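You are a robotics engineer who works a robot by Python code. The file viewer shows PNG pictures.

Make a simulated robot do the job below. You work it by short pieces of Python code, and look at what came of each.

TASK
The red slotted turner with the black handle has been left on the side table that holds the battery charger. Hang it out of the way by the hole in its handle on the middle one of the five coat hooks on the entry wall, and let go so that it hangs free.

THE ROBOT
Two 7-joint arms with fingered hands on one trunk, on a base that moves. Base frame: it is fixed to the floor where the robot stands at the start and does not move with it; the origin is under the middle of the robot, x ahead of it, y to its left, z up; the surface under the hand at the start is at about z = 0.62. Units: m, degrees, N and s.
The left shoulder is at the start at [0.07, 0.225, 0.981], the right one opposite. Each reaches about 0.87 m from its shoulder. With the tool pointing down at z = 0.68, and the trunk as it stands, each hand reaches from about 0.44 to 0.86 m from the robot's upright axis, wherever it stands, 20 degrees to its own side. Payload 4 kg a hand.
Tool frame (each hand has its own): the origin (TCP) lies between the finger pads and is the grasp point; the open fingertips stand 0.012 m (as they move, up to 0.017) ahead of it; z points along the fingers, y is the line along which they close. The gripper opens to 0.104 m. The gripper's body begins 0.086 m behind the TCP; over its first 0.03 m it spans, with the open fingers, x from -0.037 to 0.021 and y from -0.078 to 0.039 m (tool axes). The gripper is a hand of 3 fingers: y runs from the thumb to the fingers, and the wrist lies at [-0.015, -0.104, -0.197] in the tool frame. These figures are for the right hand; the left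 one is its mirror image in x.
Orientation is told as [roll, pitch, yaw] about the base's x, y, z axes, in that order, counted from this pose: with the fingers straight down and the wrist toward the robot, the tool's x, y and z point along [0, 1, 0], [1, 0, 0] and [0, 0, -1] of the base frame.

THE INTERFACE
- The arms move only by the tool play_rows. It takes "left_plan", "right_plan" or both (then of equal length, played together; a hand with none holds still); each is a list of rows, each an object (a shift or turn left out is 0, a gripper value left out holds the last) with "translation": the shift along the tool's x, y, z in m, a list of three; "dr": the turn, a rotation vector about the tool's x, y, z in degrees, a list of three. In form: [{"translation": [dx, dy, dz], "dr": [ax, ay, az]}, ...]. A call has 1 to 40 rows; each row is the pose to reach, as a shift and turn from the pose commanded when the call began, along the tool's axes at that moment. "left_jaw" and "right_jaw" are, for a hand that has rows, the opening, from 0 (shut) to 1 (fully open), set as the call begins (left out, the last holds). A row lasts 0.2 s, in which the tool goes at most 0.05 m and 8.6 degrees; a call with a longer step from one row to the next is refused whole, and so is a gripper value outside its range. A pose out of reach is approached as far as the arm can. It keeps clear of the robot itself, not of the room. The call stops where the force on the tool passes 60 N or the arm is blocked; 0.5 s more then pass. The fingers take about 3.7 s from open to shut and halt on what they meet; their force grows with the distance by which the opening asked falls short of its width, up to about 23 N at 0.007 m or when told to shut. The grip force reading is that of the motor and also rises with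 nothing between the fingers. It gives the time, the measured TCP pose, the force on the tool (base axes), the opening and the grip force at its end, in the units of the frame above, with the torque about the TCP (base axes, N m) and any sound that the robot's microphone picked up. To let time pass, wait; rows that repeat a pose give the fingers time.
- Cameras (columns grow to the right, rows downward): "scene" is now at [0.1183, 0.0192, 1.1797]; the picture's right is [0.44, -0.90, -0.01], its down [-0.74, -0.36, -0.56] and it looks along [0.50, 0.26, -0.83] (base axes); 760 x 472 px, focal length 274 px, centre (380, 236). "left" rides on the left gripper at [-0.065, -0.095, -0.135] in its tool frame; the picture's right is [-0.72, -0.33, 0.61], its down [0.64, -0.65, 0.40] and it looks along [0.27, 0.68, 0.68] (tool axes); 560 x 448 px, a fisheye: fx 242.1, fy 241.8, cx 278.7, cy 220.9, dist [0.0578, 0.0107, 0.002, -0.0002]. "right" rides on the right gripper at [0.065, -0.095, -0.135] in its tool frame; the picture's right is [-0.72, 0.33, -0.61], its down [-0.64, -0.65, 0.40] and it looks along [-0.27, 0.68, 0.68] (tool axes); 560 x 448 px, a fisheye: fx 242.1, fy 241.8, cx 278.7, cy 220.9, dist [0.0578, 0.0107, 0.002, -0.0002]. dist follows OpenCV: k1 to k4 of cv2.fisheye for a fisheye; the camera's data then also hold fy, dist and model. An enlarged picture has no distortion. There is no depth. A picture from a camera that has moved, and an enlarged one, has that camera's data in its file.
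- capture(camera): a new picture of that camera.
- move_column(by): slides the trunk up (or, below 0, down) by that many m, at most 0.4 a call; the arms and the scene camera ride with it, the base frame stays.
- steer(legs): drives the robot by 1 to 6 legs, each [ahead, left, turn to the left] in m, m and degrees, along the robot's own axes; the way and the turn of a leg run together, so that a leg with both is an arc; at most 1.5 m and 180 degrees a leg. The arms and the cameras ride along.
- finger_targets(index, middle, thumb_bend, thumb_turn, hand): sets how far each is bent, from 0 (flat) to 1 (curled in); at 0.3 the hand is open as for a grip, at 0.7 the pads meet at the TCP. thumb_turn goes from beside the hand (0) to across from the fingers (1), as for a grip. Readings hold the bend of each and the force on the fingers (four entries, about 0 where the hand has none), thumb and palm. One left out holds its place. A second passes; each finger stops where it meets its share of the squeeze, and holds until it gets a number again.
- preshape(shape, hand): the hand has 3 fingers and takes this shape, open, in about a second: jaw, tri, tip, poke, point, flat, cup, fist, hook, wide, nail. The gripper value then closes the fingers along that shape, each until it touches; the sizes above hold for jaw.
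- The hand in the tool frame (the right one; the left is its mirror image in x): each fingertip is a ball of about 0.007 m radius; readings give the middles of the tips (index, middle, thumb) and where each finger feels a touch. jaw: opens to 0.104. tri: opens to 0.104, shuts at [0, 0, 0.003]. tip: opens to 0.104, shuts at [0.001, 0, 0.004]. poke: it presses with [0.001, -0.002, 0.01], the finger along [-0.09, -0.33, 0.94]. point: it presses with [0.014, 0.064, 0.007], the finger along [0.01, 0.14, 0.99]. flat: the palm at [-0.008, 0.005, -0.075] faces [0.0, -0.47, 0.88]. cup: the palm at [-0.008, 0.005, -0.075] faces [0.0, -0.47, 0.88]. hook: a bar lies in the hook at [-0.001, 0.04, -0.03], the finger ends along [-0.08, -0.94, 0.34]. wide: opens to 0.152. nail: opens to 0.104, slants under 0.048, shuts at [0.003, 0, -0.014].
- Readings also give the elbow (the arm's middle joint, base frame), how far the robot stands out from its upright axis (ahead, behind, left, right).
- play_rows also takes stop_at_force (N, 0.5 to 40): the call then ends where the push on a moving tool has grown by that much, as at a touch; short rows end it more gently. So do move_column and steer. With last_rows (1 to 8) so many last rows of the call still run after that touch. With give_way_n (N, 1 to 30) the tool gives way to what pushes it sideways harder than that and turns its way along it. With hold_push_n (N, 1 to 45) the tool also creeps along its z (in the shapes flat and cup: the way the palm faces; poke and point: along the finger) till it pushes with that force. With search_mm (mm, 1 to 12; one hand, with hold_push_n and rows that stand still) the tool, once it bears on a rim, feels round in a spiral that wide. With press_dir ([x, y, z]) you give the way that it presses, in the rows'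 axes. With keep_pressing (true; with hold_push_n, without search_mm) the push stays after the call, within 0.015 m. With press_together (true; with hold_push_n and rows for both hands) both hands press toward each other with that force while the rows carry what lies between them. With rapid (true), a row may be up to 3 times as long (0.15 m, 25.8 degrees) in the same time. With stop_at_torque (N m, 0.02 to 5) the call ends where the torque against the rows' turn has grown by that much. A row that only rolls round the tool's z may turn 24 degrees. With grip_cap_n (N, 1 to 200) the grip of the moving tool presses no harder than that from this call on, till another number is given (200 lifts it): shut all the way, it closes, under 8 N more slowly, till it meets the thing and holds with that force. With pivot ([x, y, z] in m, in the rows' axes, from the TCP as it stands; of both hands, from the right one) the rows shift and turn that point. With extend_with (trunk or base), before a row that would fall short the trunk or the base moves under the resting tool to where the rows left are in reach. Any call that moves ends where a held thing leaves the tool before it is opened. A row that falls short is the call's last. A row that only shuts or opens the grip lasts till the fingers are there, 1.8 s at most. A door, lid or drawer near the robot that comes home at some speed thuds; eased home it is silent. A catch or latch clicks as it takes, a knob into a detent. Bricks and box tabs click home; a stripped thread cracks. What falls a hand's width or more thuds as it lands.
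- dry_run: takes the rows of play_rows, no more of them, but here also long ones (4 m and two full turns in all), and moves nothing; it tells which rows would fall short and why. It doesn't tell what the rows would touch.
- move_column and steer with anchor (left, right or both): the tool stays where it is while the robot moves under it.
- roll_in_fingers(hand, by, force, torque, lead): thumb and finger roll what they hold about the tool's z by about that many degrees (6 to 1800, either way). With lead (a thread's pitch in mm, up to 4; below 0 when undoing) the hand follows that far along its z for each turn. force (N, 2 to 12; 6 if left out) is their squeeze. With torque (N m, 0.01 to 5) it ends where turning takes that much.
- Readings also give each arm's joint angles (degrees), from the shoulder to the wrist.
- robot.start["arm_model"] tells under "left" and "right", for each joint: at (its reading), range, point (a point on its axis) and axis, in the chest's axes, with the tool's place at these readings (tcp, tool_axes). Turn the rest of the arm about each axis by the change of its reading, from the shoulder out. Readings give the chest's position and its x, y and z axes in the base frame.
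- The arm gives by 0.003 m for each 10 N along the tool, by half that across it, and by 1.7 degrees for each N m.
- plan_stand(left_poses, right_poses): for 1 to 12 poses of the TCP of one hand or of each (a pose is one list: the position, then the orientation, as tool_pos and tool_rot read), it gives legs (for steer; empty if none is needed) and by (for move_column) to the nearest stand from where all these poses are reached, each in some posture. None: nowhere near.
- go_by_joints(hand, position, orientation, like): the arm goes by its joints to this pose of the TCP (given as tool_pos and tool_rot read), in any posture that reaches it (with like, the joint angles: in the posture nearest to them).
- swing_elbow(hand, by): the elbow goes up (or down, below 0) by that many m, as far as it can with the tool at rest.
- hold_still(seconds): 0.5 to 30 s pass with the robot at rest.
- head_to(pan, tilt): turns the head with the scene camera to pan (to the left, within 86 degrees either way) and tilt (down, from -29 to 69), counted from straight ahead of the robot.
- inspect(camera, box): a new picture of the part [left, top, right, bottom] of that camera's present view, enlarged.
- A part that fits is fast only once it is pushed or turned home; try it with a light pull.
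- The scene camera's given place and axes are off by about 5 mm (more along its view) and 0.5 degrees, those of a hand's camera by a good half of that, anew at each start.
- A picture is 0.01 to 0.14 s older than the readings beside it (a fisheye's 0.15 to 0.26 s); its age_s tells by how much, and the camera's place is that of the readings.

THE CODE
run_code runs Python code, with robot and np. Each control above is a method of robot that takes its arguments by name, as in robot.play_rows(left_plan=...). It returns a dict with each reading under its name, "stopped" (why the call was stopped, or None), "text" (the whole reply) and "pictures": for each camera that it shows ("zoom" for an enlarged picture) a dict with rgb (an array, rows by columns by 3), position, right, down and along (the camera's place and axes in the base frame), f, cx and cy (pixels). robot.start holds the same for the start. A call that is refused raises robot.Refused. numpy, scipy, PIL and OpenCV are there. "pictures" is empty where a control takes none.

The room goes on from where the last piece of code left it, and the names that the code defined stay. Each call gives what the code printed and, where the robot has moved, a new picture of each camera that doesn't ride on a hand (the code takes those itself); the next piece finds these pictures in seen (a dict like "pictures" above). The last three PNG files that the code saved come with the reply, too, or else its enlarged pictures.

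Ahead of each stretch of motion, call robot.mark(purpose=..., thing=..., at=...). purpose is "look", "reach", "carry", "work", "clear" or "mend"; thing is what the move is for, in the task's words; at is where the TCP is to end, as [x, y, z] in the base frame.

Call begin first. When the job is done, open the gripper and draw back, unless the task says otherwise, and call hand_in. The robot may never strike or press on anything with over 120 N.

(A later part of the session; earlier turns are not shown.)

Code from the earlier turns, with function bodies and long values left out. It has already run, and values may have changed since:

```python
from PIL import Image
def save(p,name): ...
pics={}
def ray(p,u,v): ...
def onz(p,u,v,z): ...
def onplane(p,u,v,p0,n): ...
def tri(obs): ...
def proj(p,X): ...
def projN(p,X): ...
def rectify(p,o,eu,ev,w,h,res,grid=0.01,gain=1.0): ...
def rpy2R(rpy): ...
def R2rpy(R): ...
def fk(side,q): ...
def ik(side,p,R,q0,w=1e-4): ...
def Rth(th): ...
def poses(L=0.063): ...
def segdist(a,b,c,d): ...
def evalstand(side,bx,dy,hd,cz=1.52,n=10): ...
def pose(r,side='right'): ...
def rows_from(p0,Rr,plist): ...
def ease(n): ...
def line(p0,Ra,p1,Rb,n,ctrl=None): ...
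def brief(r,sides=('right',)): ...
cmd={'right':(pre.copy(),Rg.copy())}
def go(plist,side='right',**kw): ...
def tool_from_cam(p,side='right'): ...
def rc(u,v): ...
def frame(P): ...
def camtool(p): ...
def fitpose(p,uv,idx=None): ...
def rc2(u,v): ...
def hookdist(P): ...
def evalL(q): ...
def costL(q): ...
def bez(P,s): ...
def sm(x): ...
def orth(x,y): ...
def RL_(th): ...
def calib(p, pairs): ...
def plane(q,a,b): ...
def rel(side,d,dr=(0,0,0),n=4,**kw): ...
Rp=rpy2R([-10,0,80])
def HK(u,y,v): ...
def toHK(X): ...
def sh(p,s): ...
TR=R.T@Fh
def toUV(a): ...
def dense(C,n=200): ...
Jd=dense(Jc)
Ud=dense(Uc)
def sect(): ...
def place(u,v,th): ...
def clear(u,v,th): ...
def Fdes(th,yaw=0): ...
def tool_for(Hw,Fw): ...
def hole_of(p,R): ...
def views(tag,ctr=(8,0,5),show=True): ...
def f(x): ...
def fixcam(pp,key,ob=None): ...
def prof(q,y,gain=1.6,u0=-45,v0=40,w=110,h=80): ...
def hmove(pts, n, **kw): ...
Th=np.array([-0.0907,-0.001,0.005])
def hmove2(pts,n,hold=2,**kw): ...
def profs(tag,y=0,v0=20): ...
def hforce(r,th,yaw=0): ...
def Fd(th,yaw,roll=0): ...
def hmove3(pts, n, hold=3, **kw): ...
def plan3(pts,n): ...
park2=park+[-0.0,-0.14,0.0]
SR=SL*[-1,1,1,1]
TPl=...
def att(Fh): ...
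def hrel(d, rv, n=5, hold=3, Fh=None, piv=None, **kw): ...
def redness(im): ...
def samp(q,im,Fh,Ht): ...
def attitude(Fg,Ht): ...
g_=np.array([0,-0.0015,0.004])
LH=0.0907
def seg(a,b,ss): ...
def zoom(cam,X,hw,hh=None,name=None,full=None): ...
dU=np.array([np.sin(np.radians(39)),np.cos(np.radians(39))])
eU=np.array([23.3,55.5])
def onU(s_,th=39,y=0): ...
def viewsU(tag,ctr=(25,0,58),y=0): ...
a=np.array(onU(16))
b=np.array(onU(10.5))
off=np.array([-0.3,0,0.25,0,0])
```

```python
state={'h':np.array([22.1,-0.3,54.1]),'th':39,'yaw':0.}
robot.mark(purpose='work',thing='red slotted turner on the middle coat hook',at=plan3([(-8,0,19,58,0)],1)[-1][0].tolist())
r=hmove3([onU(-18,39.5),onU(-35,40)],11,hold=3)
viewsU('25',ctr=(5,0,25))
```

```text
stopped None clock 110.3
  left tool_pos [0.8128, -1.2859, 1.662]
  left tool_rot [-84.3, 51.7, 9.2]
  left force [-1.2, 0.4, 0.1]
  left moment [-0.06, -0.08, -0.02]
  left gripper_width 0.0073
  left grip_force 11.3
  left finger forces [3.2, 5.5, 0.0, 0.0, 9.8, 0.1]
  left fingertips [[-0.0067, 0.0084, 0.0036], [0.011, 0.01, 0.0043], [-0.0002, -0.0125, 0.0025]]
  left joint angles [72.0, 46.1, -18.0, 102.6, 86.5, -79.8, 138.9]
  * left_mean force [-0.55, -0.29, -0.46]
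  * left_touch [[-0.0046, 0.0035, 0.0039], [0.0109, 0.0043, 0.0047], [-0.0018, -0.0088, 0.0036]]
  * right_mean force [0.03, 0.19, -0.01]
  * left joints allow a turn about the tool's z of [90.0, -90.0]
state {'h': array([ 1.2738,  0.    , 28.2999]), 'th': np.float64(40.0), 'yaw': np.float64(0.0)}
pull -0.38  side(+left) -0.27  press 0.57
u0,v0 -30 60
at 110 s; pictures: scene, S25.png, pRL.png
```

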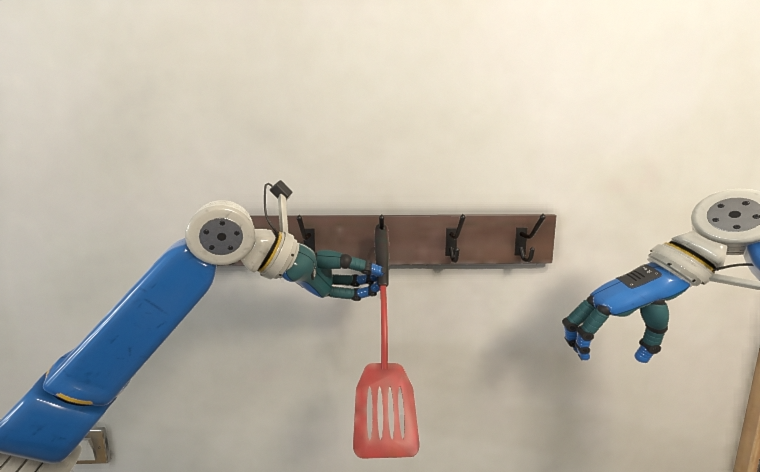

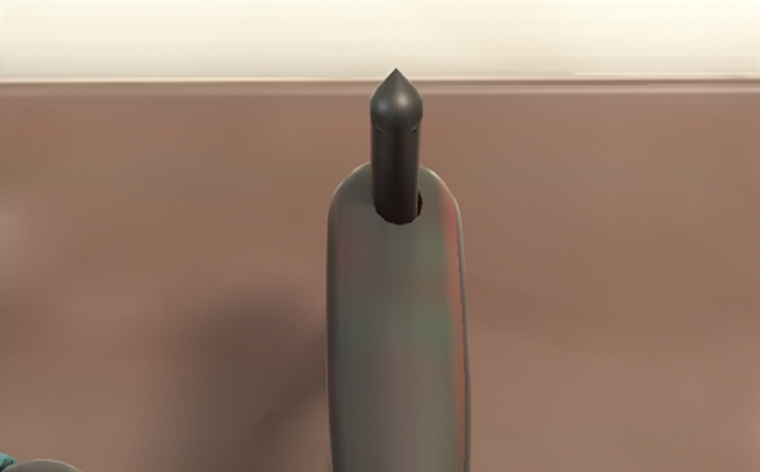

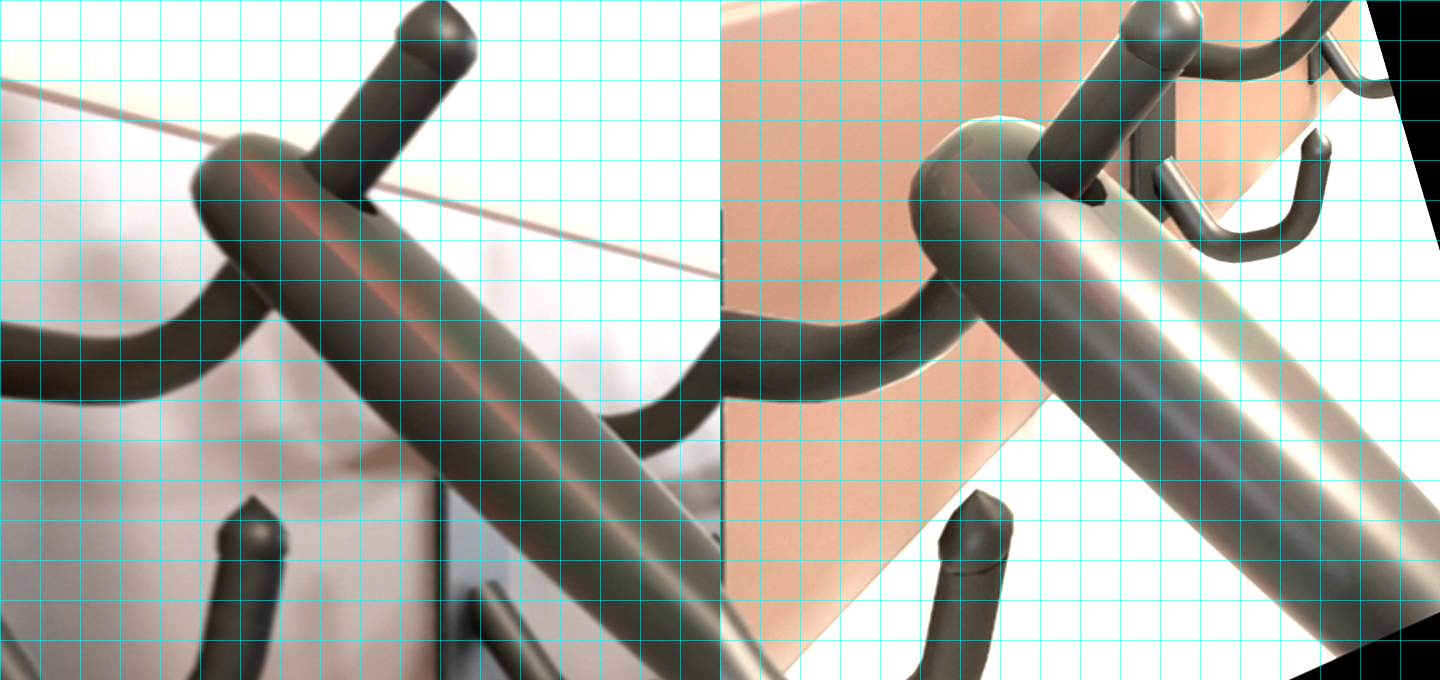

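```python
pl=plan3([(-1,0,25.4,39,-45),(-4.3,0,21.4,46,-45),(-8,0,18.6,59,-45),(-12.5,0,16.6,72,-45),(-15.5,0,15.9,80,-45),(-15.5,0,15.9,80,-22)],36)
print(robot.dry_run(left_plan=rows_from(*cmd['left'],pl))['text'])
Rc=np.array(r['chest axes']).T;pc=np.array(r['chest position']);q=np.array(r['left_joint angles'])
SLc=np.array([[0,0.012,0.003,0.016],[0,0.022,-0.01,0.016],[0.003,0.03,-0.032,0.018],[0.003,0.028,-0.065,0.02],[0.005,0.005,-0.09,0.033],[0.008,-0.05,-0.11,0.04],[0.012,-0.08,-0.16,0.05],[0.015,-0.104,-0.197,0.06],[-0.069,-0.105,-0.145,0.022]])
SRo=SR.copy();SRo[0,1]=0.04;SRo[2,1]=0.043;SRo[1,1]=-0.04
def walld(P):
    A=np.array([toHK(x) for x in P])/1000
    db=np.linalg.norm(np.maximum(0,np.maximum(np.array([-0.061,-0.34,-0.043])-A,A-np.array([-0.040,0.34,0.053]))),axis=1)
    ds=[A[:,0]+0.060,db]
    for y in (-0.1385,0.1385):
        C=np.vstack([Jd[::10],Ud[::10],[[23,58]]])/1000;C=np.c_[C[:,0],np.full(len(C),y),C[:,1]];ds.append(np.linalg.norm(A[:,None]-C[None],axis=2).min(1)-0.005)
    return np.min(ds,0)
for i,(a,Ra) in enumerate(pl):
    q,e=ik('left',Rc.T@(a-pc),Rc.T@Ra,q)
    if i%3==2:
        h,Fw=hole_of(a,Ra);A=h+TPl[:,:3]@Fw.T;B=a+SLc[:,:3]@Ra.T
        C=park2+SRo[:,:3]@Rp.T;d_=(np.linalg.norm(A[:,None]-C[None],axis=2)-TPl[:,3,None]-SRo[None,:,3]).min()
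        print(i,q.round(),round(e,4),'blade-right',round(d_,3),'hand-wall',round((walld(B)-SLc[:,3]).min(),3),'turner-wall',round(walld(A).min(),3))
```

```text
every row is in reach
left fingertips at the last pose, as now bent (base frame): [[0.895, -1.319, 1.625], [0.894, -1.327, 1.61], [0.874, -1.324, 1.625]]
2 [ 70.  38. -16. 108.  72. -80. 152.] 0.0 blade-right 0.202 hand-wall 0.061 turner-wall 0.063
5 [ 67.  30. -15. 113.  55. -82. 164.] 0.0 blade-right 0.152 hand-wall 0.078 turner-wall 0.061
8 [ 65.  18. -13. 116.  37. -87. 171.] 0.0 blade-right 0.097 hand-wall 0.075 turner-wall 0.059
11 [ 64.   6. -12. 116.  21. -90. 171.] 0.0 blade-right 0.052 hand-wall 0.069 turner-wall 0.056
14 [ 63.   3. -12. 115.  16. -90. 172.] 0.0 blade-right 0.034 hand-wall 0.065 turner-wall 0.054
17 [ 57.   5. -15. 116.  12. -76. 168.] 0.0 blade-right 0.028 hand-wall 0.052 turner-wall 0.048
20 [ 51.   7. -18. 114.   8. -59. 163.] 0.0 blade-right 0.029 hand-wall 0.038 turner-wall 0.042
23 [ 48.   8. -20. 109.   5. -42. 160.] 0.0 blade-right 0.05 hand-wall 0.023 turner-wall 0.035
26 [ 47.   9. -20. 102.   3. -26. 157.] 0.0 blade-right 0.079 hand-wall 0.01 turner-wall 0.028
29 [ 48.  15. -22. 103.   8. -27. 155.] 0.0 blade-right 0.095 hand-wall 0.013 turner-wall 0.028
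32 [ 52.  27. -27. 105.  19. -29. 153.] 0.0 blade-right 0.136 hand-wall 0.016 turner-wall 0.029
35 [ 57.  39. -32. 106.  31. -29. 149.] 0.0 blade-right 0.179 hand-wall 0.016 turner-wall 0.029
at 110 s; pictures: scene
```

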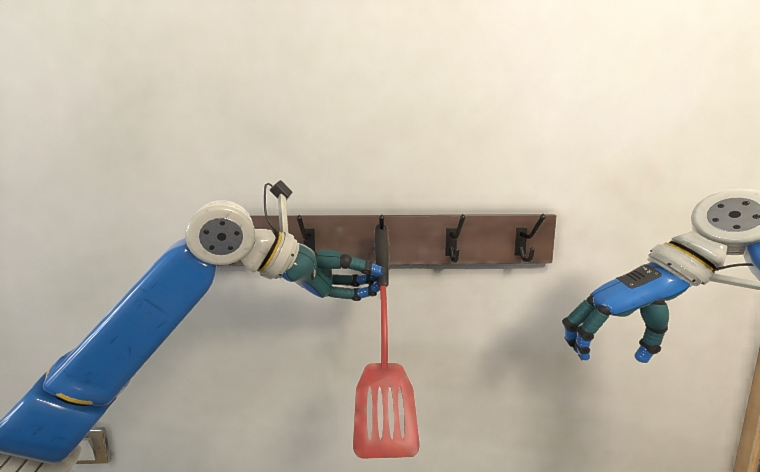

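```python
r=hmove3([(-2.0,0,23.8,36.5,0),(-6.0,0,19.0,41,0)],7,hold=3)
viewsU('26',ctr=(-5,0,15))
```

```text
stopped None clock 112.4
  left tool_pos [0.818, -1.2871, 1.6542]
  left tool_rot [-84.7, 50.7, 8.5]
  left force [-2.5, 0.3, 5.7]
  left moment [-0.04, -0.02, -0.04]
  left gripper_width 0.0074
  left grip_force 11.4
  left finger forces [1.4, 3.9, 0.0, 0.1, 12.0, 0.1]
  left fingertips [[-0.0059, 0.0076, 0.0026], [0.0107, 0.0072, 0.0034], [-0.0018, -0.0148, 0.0028]]
  left joint angles [70.9, 45.7, -18.2, 102.2, 85.7, -78.5, 137.0]
  * left_mean force [-3.39, 0.12, 5.66]
  * left_touch [[-0.0054, 0.0014, 0.0032], [0.0116, 0.0028, 0.004], [-0.0021, -0.0094, 0.0039]]
  * right_mean force [-0.12, 0.1, -0.19]
  * left joints allow a turn about the tool's z of [360.0, -90.0]
state {'h': array([-6.,  0., 19.]), 'th': np.float64(41.0), 'yaw': np.float64(0.0)}
pull 1.51  side(+left) 0.24  press 7.05
u0,v0 -40 50
at 112 s; pictures: scene, S26.png, pRL.png
```

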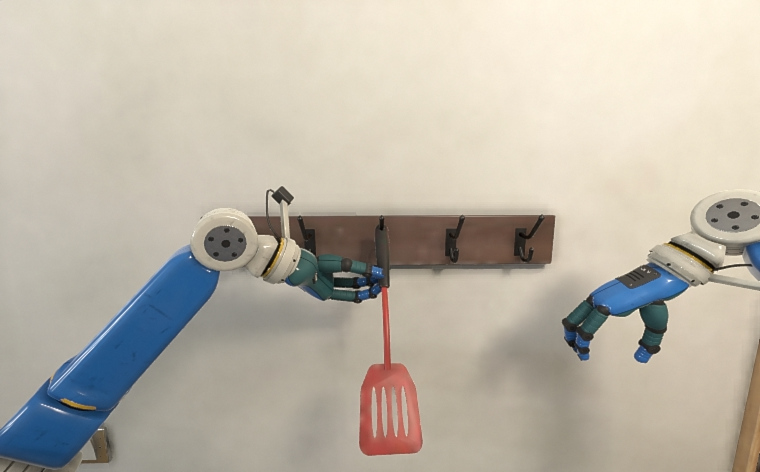

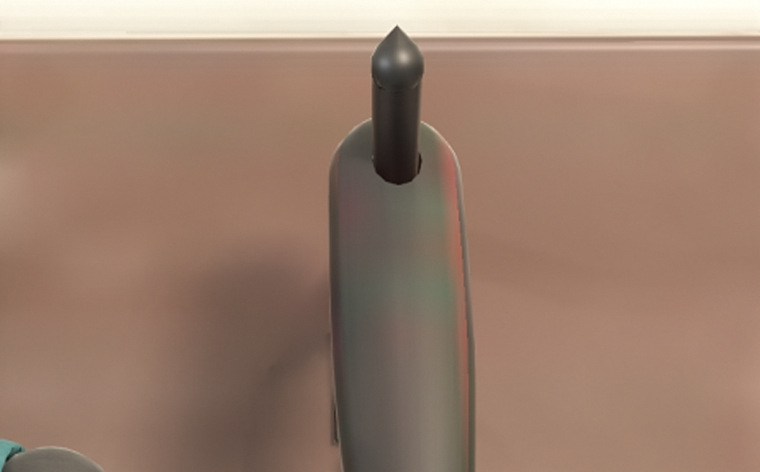

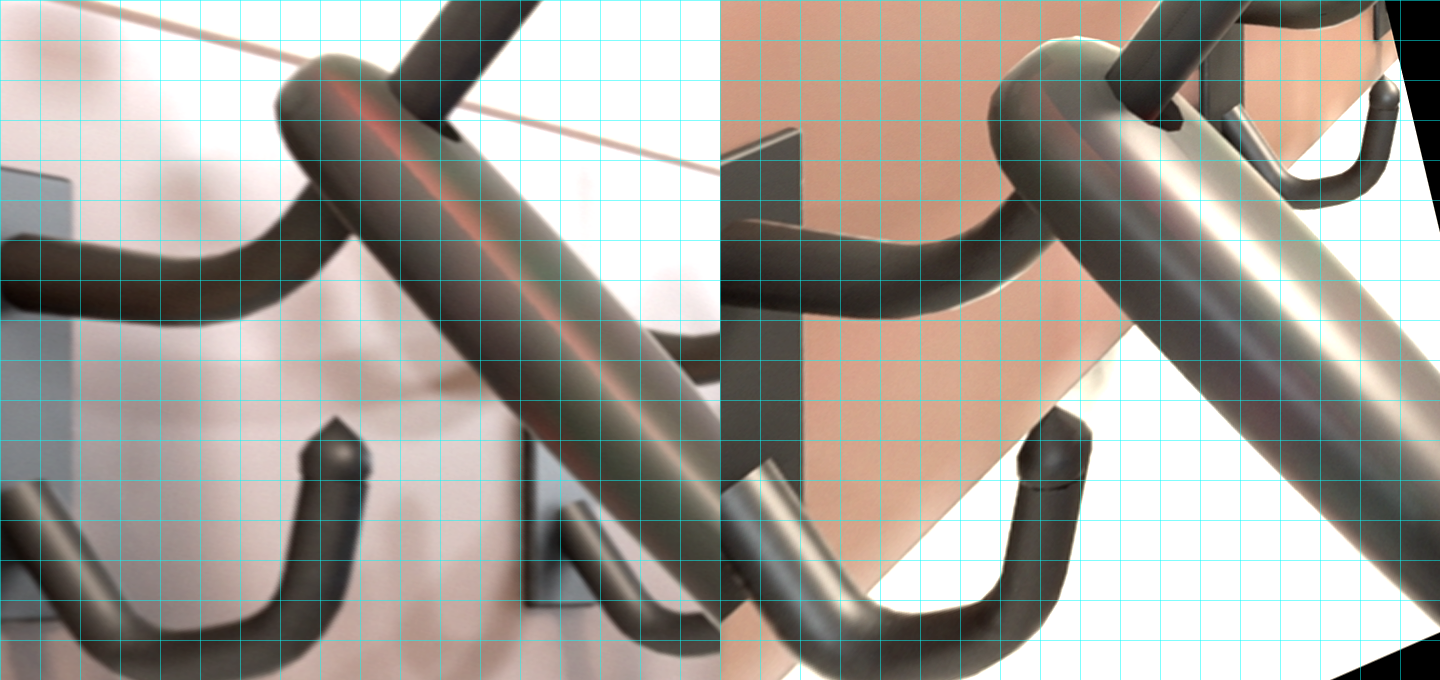

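```python
def lead(u,v,th,ld,y=0,yaw=0):
    t=np.array([u,v])+90.7*np.array([np.cos(np.radians(th)),-np.sin(np.radians(th))]);h=t-90.7*np.array([np.cos(np.radians(th-ld)),-np.sin(np.radians(th-ld))])
    return (h[0],y,h[1],th-ld,yaw)
r=hmove3([lead(0.8,27.4,38,7)],6,hold=3)
viewsU('27',ctr=(-5,0,15))
```

```text
stopped None clock 114.3
  left tool_pos [0.8108, -1.2853, 1.6624]
  left tool_rot [-82.2, 60.7, 11.0]
  left force [-1.8, -0.2, -1.9]
  left moment [0.06, -0.1, -0.01]
  left gripper_width 0.0085
  left grip_force 11.1
  left finger forces [2.4, 6.6, 0.1, 0.1, 8.1, 0.0]
  left fingertips [[-0.0063, 0.009, 0.0036], [0.011, 0.0092, 0.0039], [-0.0007, -0.0132, 0.0017]]
  left joint angles [74.3, 45.2, -18.2, 98.4, 91.5, -84.4, 143.2]
  * left_mean force [-1.21, 0.12, -1.6]
  * left_touch [[-0.0059, 0.0025, 0.0044], [0.0122, 0.0049, 0.0052], [-0.0023, -0.0067, 0.0044]]
  * right_mean force [-0.24, 0.1, -0.2]
  * left joints allow a turn about the tool's z of [100.0, -80.0]
state {'h': array([-5.4725,  0.    , 18.2735]), 'th': np.float64(31.0), 'yaw': np.float64(0.0)}
pull -1.61  side(+left) 0.16  press -0.14
u0,v0 -40 50
at 114 s; pictures: scene, S27.png, pRL.png
```

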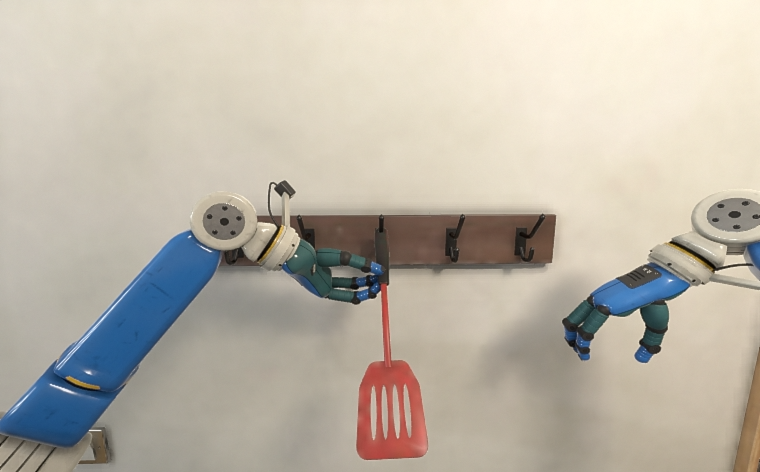

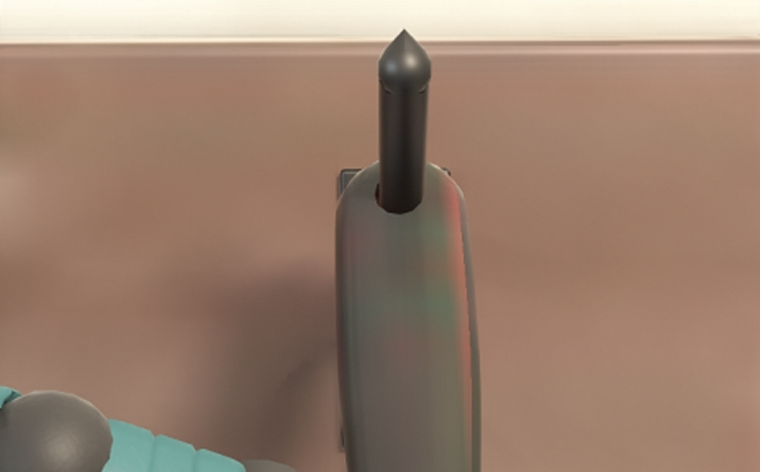

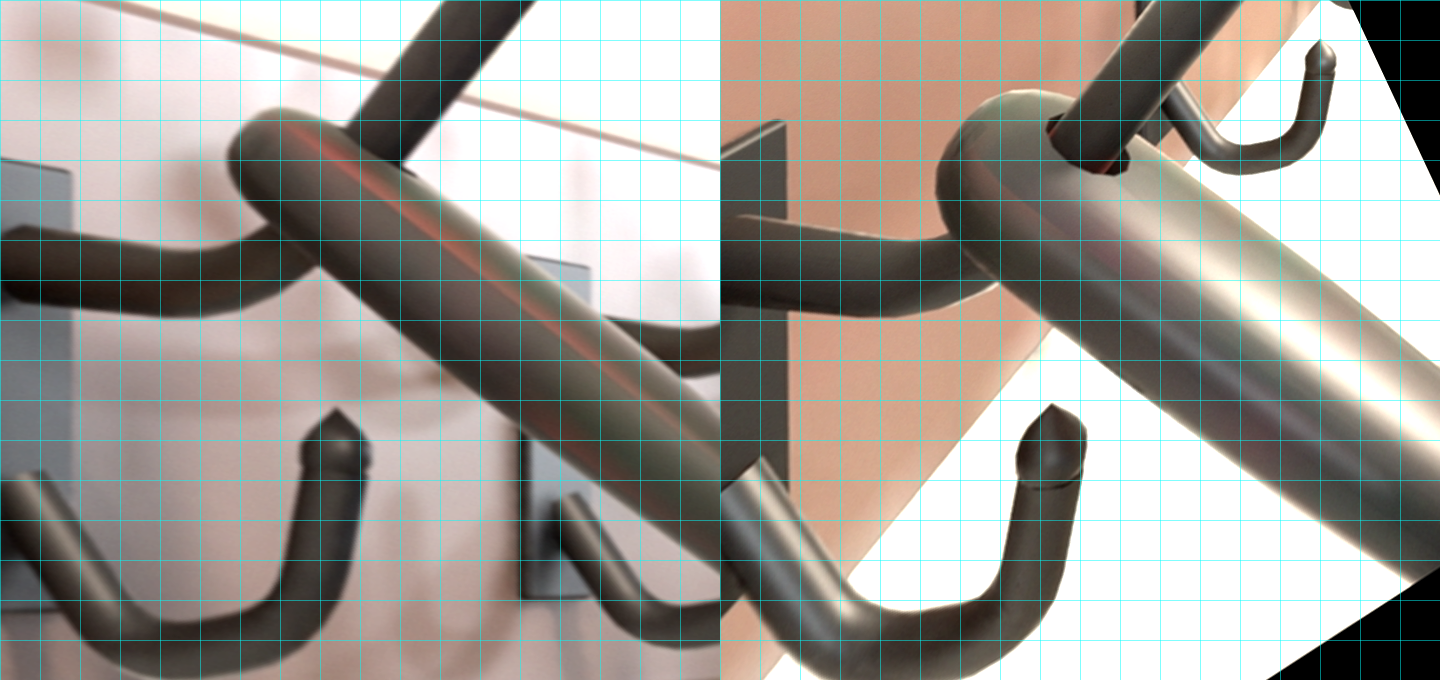

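```python
state['h']=state['h']+np.array([-1.15,0,0.3])
r=hmove3([lead(-2.0,24,41,7),lead(-4.6,21.2,48,7)],7,hold=3,stop_at_force=6)
viewsU('28',ctr=(-5,0,15))
```

```text
stopped stopped in row 8 (left hand): the force on the tool changed by as much as was asked; the commanded pose now lies on the row's line, as far along as the tool got clock 116.4
  left tool_pos [0.826, -1.2864, 1.6462]
  left tool_rot [-84.5, 51.7, 9.2]
  left force [1.1, -0.1, 2.9]
  left moment [0.03, -0.13, 0.02]
  left gripper_width 0.0085
  left grip_force 11.5
  left finger forces [1.5, 6.6, 0.0, 0.1, 9.3, 0.0]
  left fingertips [[-0.0058, 0.0082, 0.0031], [0.0114, 0.0097, 0.004], [-0.0007, -0.0133, 0.003]]
  left joint angles [70.2, 45.5, -18.4, 102.0, 85.4, -78.5, 137.2]
  * left_touch [[-0.0047, 0.0016, 0.0039], [0.0125, 0.0046, 0.0049], [-0.002, -0.0079, 0.0036]]
  * left joints allow a turn about the tool's z of [360.0, -90.0]
  * stopped in row 8 (left hand) the force on the tool changed by as much as was asked; the commanded pose now lies on the row's line, as far along as the tool got
state {'h': array([-11.7044,   0.    ,  13.3843]), 'th': np.float64(39.5659158523019), 'yaw': np.float64(0.0)}
pull 3.03  side(+left) -0.13  press 2.10
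u0,v0 -40 50
at 116 s; pictures: scene, S28.png, pRL.png
```

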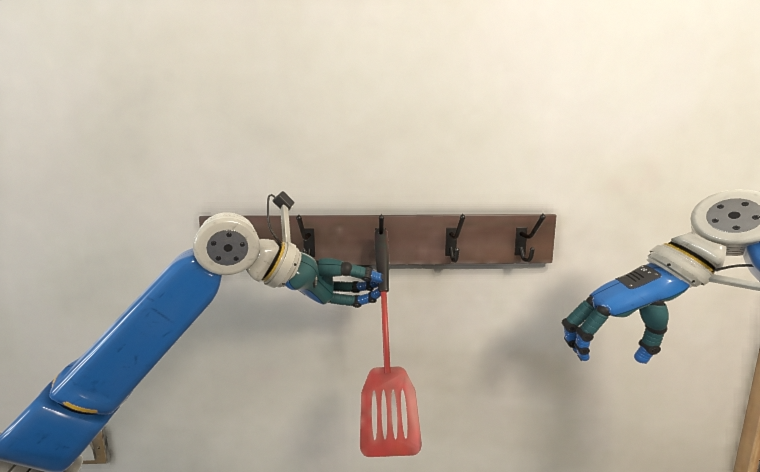

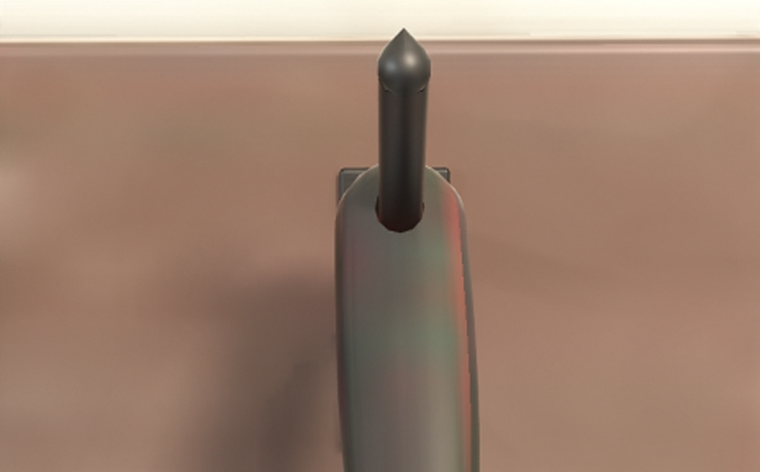

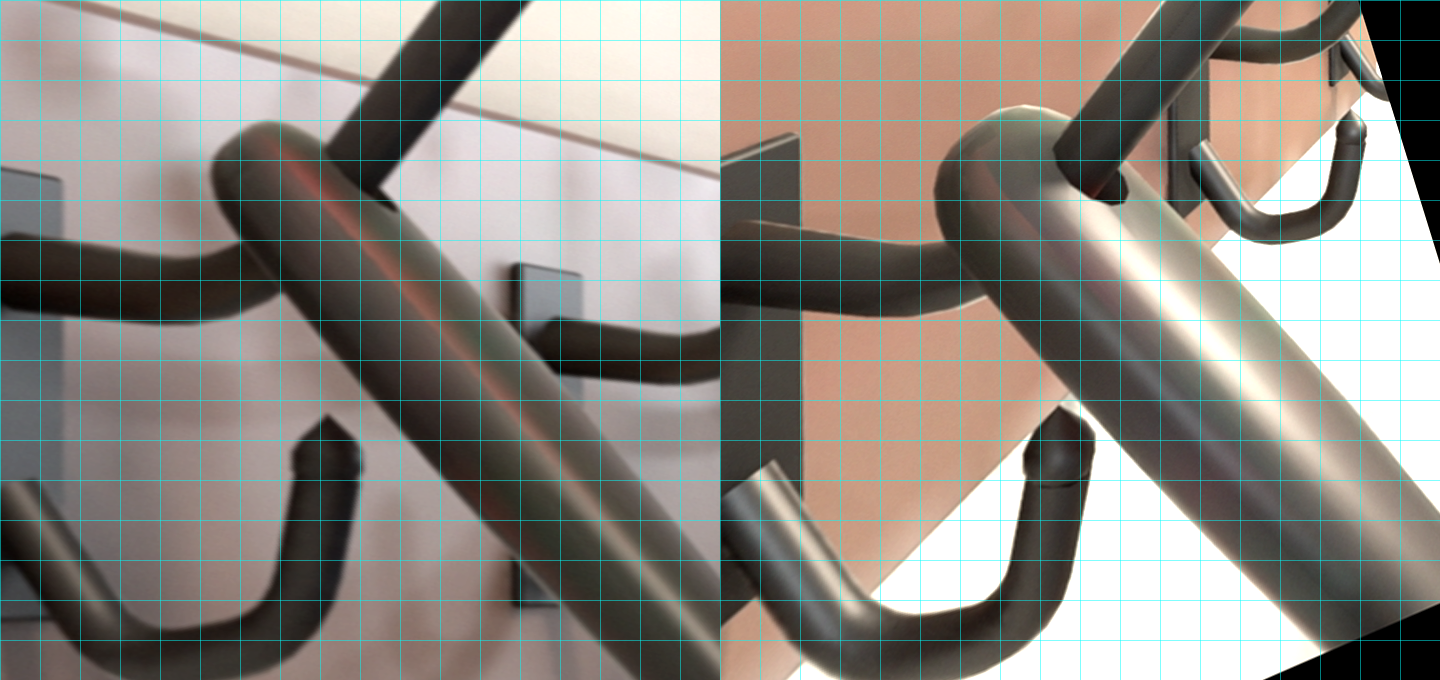

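```python
def nudge(du,dy,dv,dth=0,dyaw=0,n=3,hold=3,**kw):
    h=state['h'];return hmove3([(h[0]+du,h[1]+dy,h[2]+dv,state['th']+dth,state['yaw']+dyaw)],n,hold=hold,**kw)
r=nudge(-0.3,0,4.6)
viewsU('29',ctr=(-5,0,15))
```

```text
stopped None clock 117.7
  left tool_pos [0.825, -1.2865, 1.6497]
  left tool_rot [-84.2, 51.9, 9.3]
  left force [-2.0, 0.5, -3.4]
  left moment [0.01, -0.05, 0.01]
  left gripper_width 0.0082
  left grip_force 10.8
  left finger forces [2.4, 6.2, 0.0, 0.0, 8.0, 0.0]
  left fingertips [[-0.0058, 0.0082, 0.0031], [0.0114, 0.0097, 0.004], [0.0007, -0.0128, 0.0031]]
  left joint angles [70.8, 45.4, -18.4, 101.4, 85.8, -79.0, 137.2]
  * left_mean force [-2.31, -0.14, -2.64]
  * left_touch [[-0.0054, 0.0024, 0.0051], [0.0126, 0.0052, 0.0063], [-0.0004, -0.0082, 0.0048]]
  * right_mean force [0.09, -0.03, -0.13]
  * left joints allow a turn about the tool's z of [360.0, -90.0]
state {'h': array([-12.0044,   0.    ,  17.9843]), 'th': np.float64(39.5659158523019), 'yaw': np.float64(0.0)}
pull -3.13  side(+left) -0.06  press 0.00
u0,v0 -40 50
at 118 s; pictures: scene, S29.png, pRL.png
```

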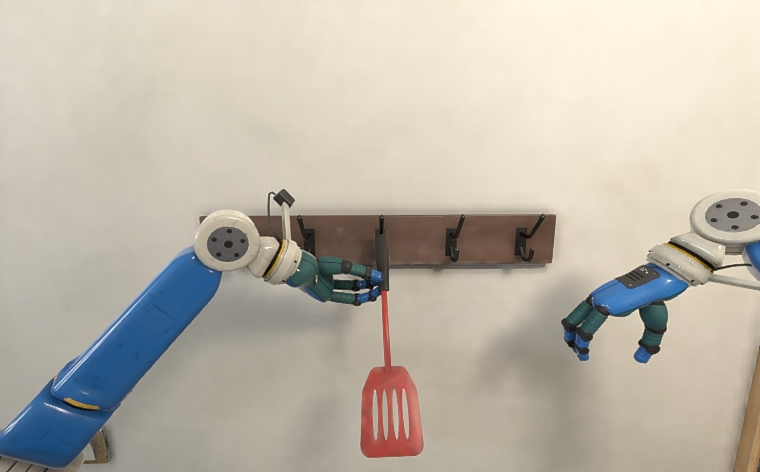

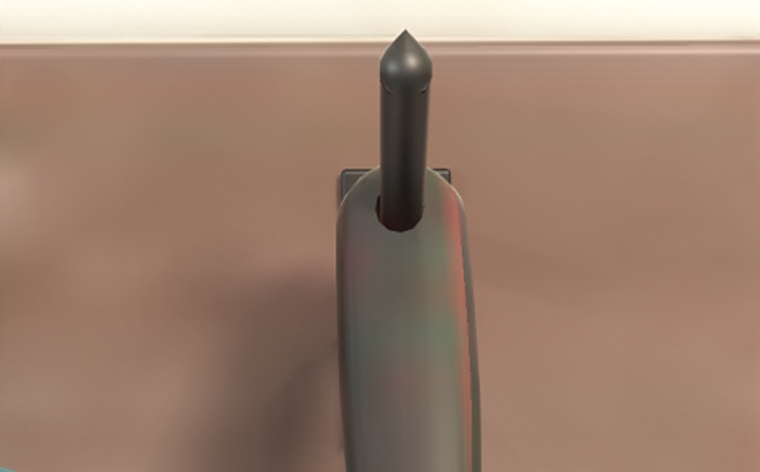

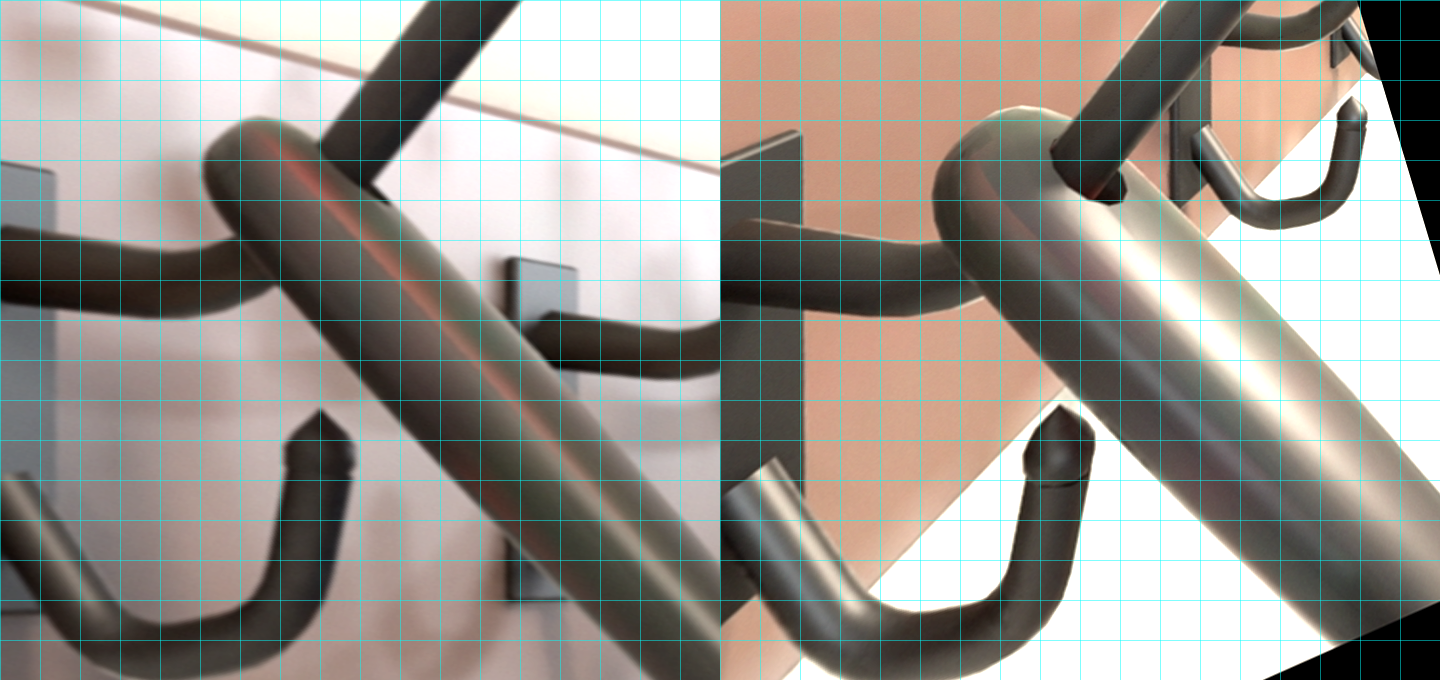

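```python
r=nudge(1.5,0,-1.3,dth=-3,n=5)
viewsU('30',ctr=(-5,0,15))
```

```text
stopped None clock 119.4
  left tool_pos [0.8221, -1.2861, 1.6517]
  left tool_rot [-83.5, 54.6, 9.8]
  left force [0.4, -1.0, 1.3]
  left moment [0.04, -0.09, 0.0]
  left gripper_width 0.0082
  left grip_force 10.9
  left finger forces [2.5, 6.8, 0.1, 0.0, 9.0, 0.0]
  left fingertips [[-0.0058, 0.0082, 0.0031], [0.0114, 0.0097, 0.004], [-0.0005, -0.0129, 0.0026]]
  left joint angles [71.8, 45.4, -18.4, 100.8, 87.4, -80.8, 139.2]
  * left_mean force [0.23, 0.02, 0.25]
  * left_touch [[-0.0052, 0.0035, 0.0042], [0.0123, 0.0047, 0.0059], [-0.001, -0.0077, 0.0039]]
  * right_mean force [-0.02, 0.17, 0.35]
  * left joints allow a turn about the tool's z of [90.0, -90.0]
state {'h': array([-10.5044,   0.    ,  16.6843]), 'th': np.float64(36.5659158523019), 'yaw': np.float64(0.0)}
pull 0.64  side(+left) 0.02  press 0.65
u0,v0 -40 50
at 119 s; pictures: scene, S30.png, pRL.png
```

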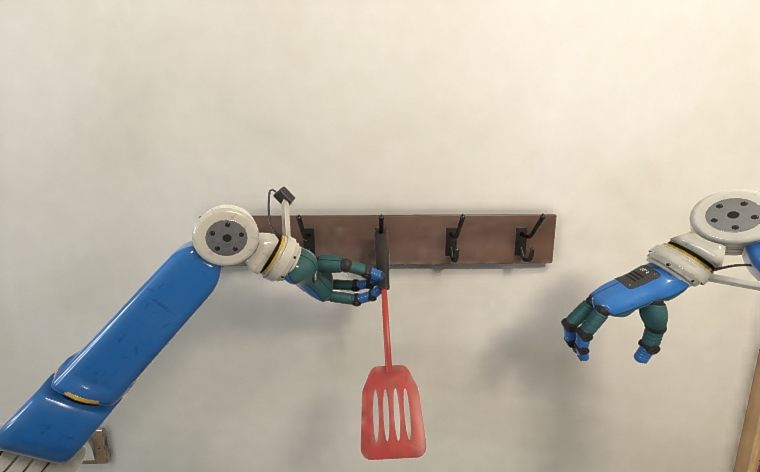

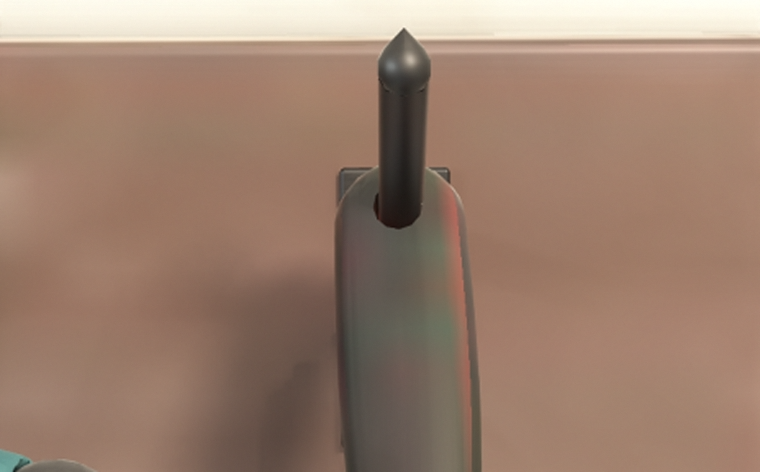

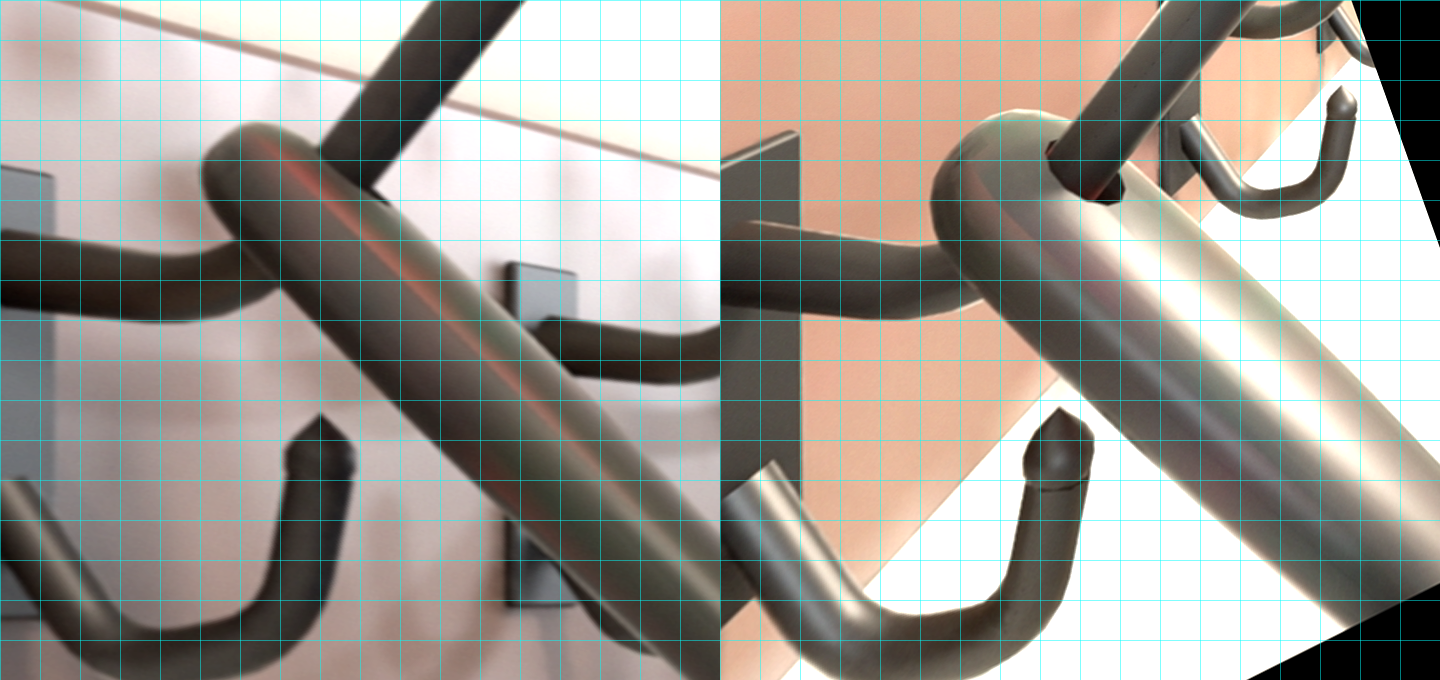

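```python
TR0,Th0=TR.copy(),Th.copy()
def rebase(h,th,yaw):
    global TR,Th,state
    TR=cmd['left'][1].T@Fd(th,yaw);Th=g_-LH*TR[:,0];state={'h':np.array(h,float),'th':th,'yaw':yaw}
rebase([-1.3,0,24.0],44,-1.5)
r=hmove3([(-3.0,0,22.6,49,-16)],9,stop_at_force=7)
viewsU('31',ctr=(-5,0,15))
Ftur=attitude(Fd(48,-16),HK(3,0,28))
```

```text
stopped None clock 122.0
  left tool_pos [0.8294, -1.3087, 1.6474]
  left tool_rot [-101.8, 50.6, 5.1]
  left force [-3.2, -0.4, -2.8]
  left moment [0.05, -0.07, 0.01]
  left gripper_width 0.0083
  left grip_force 11.0
  left finger forces [2.3, 7.4, 0.0, 0.0, 9.0, 0.0]
  left fingertips [[-0.0058, 0.0082, 0.0031], [0.0114, 0.0097, 0.004], [-0.0011, -0.0134, 0.0015]]
  left joint angles [65.4, 42.9, -19.6, 111.2, 70.2, -68.8, 154.0]
  * left_mean force [-2.48, -0.7, -2.25]
  * left_touch [[-0.0042, 0.003, 0.0037], [0.0113, 0.0052, 0.0053], [-0.0005, -0.0083, 0.0044]]
  * right_mean force [0.53, -0.42, -0.04]
  * left joints allow a turn about the tool's z of [360.0, -90.0]
state {'h': array([-3. ,  0. , 22.6]), 'th': np.float64(49.0), 'yaw': np.float64(-16.0)}
pull -2.97  side(+left) 0.21  press 0.91
u0,v0 -40 50
fit [-10.48   5.88   1.47  -1.23] 0.227
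hole axis: pitch 39.5 lateral -8.5 ; handle dir pitch 41.8, yaw -15.0
at 122 s; pictures: scene, S31.png, pRL.png
```

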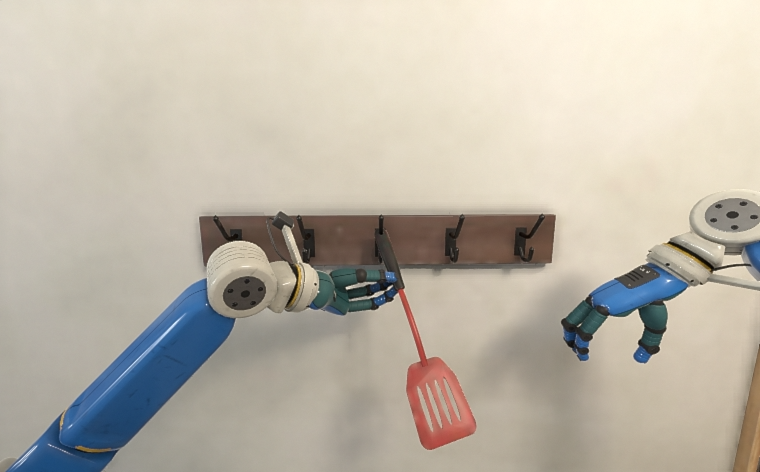

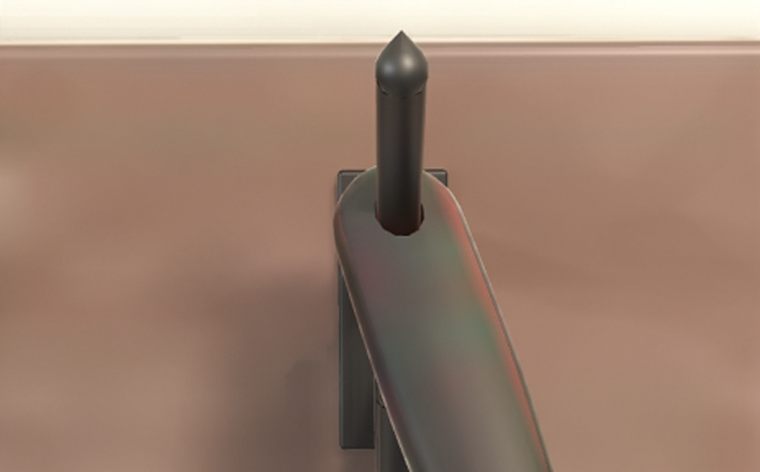

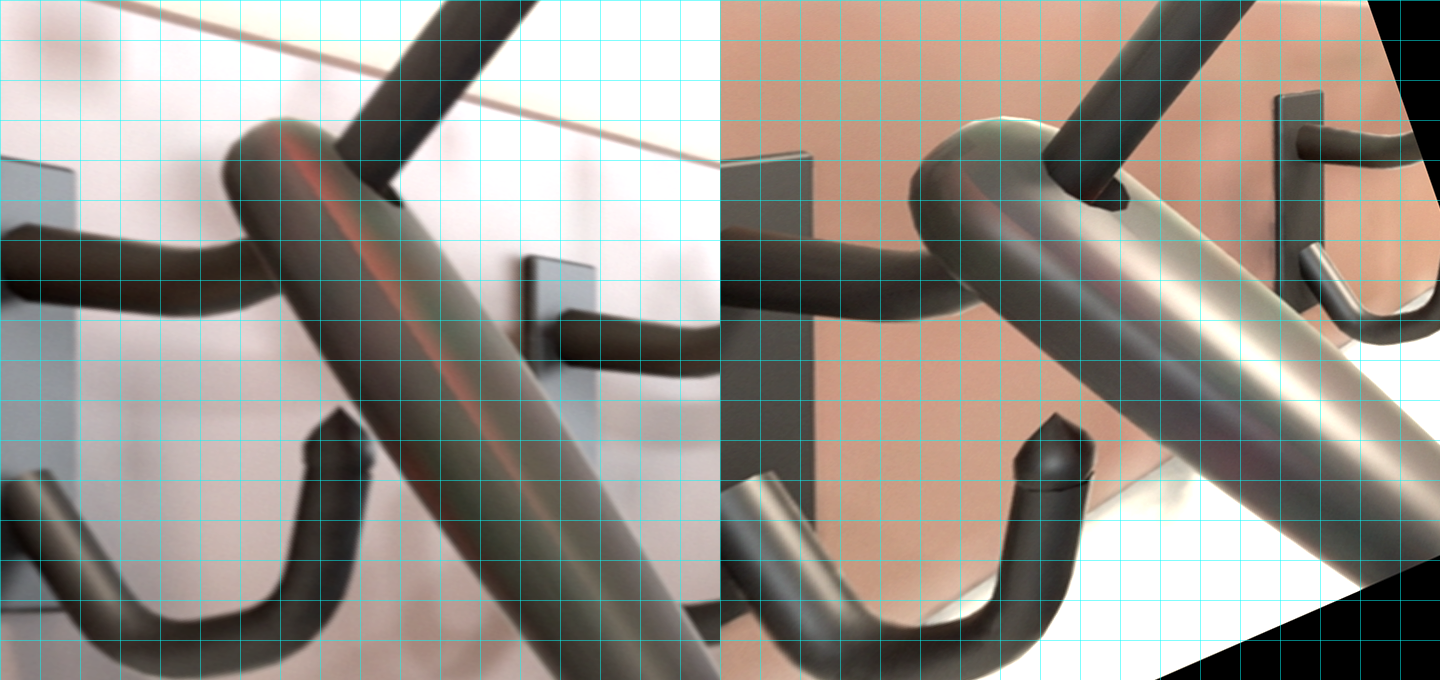

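```python
r=hmove3([(-2.9,0,21.0,52,0)],9,stop_at_force=8)
viewsU('32',ctr=(-5,0,15))
```

```text
stopped stopped in row 10 (left hand): the held thing left the tool; the commanded pose is now the measured one clock 124.5
  left tool_pos [0.8307, -1.2828, 1.6412]
  left tool_rot [-83.7, 46.5, 8.9]
  left force [0.5, 0.5, 0.2]
  left moment [0.0, 0.0, 0.01]
  left gripper_width 0.0
  left grip_force 4.0
  left finger forces [0.0, 0.0, 0.0, 0.1, 0.1, 0.1]
  left fingertips [[-0.0059, 0.0044, 0.0042], [0.0107, 0.0032, 0.0043], [0.0006, -0.0071, 0.0039]]
  left joint angles [69.0, 46.0, -18.9, 102.6, 83.5, -76.0, 132.4]
  * left joints allow a turn about the tool's z of [80.0, -80.0]
  * stopped in row 10 (left hand) the held thing left the tool; the commanded pose is now the measured one
state {'h': array([-2.9,  0. , 21. ]), 'th': np.float64(52.0), 'yaw': np.float64(0.0)}
pull 0.93  side(+left) 0.49  press 0.20
u0,v0 -40 50
at 124 s; pictures: scene, S32.png, pRL.png
```

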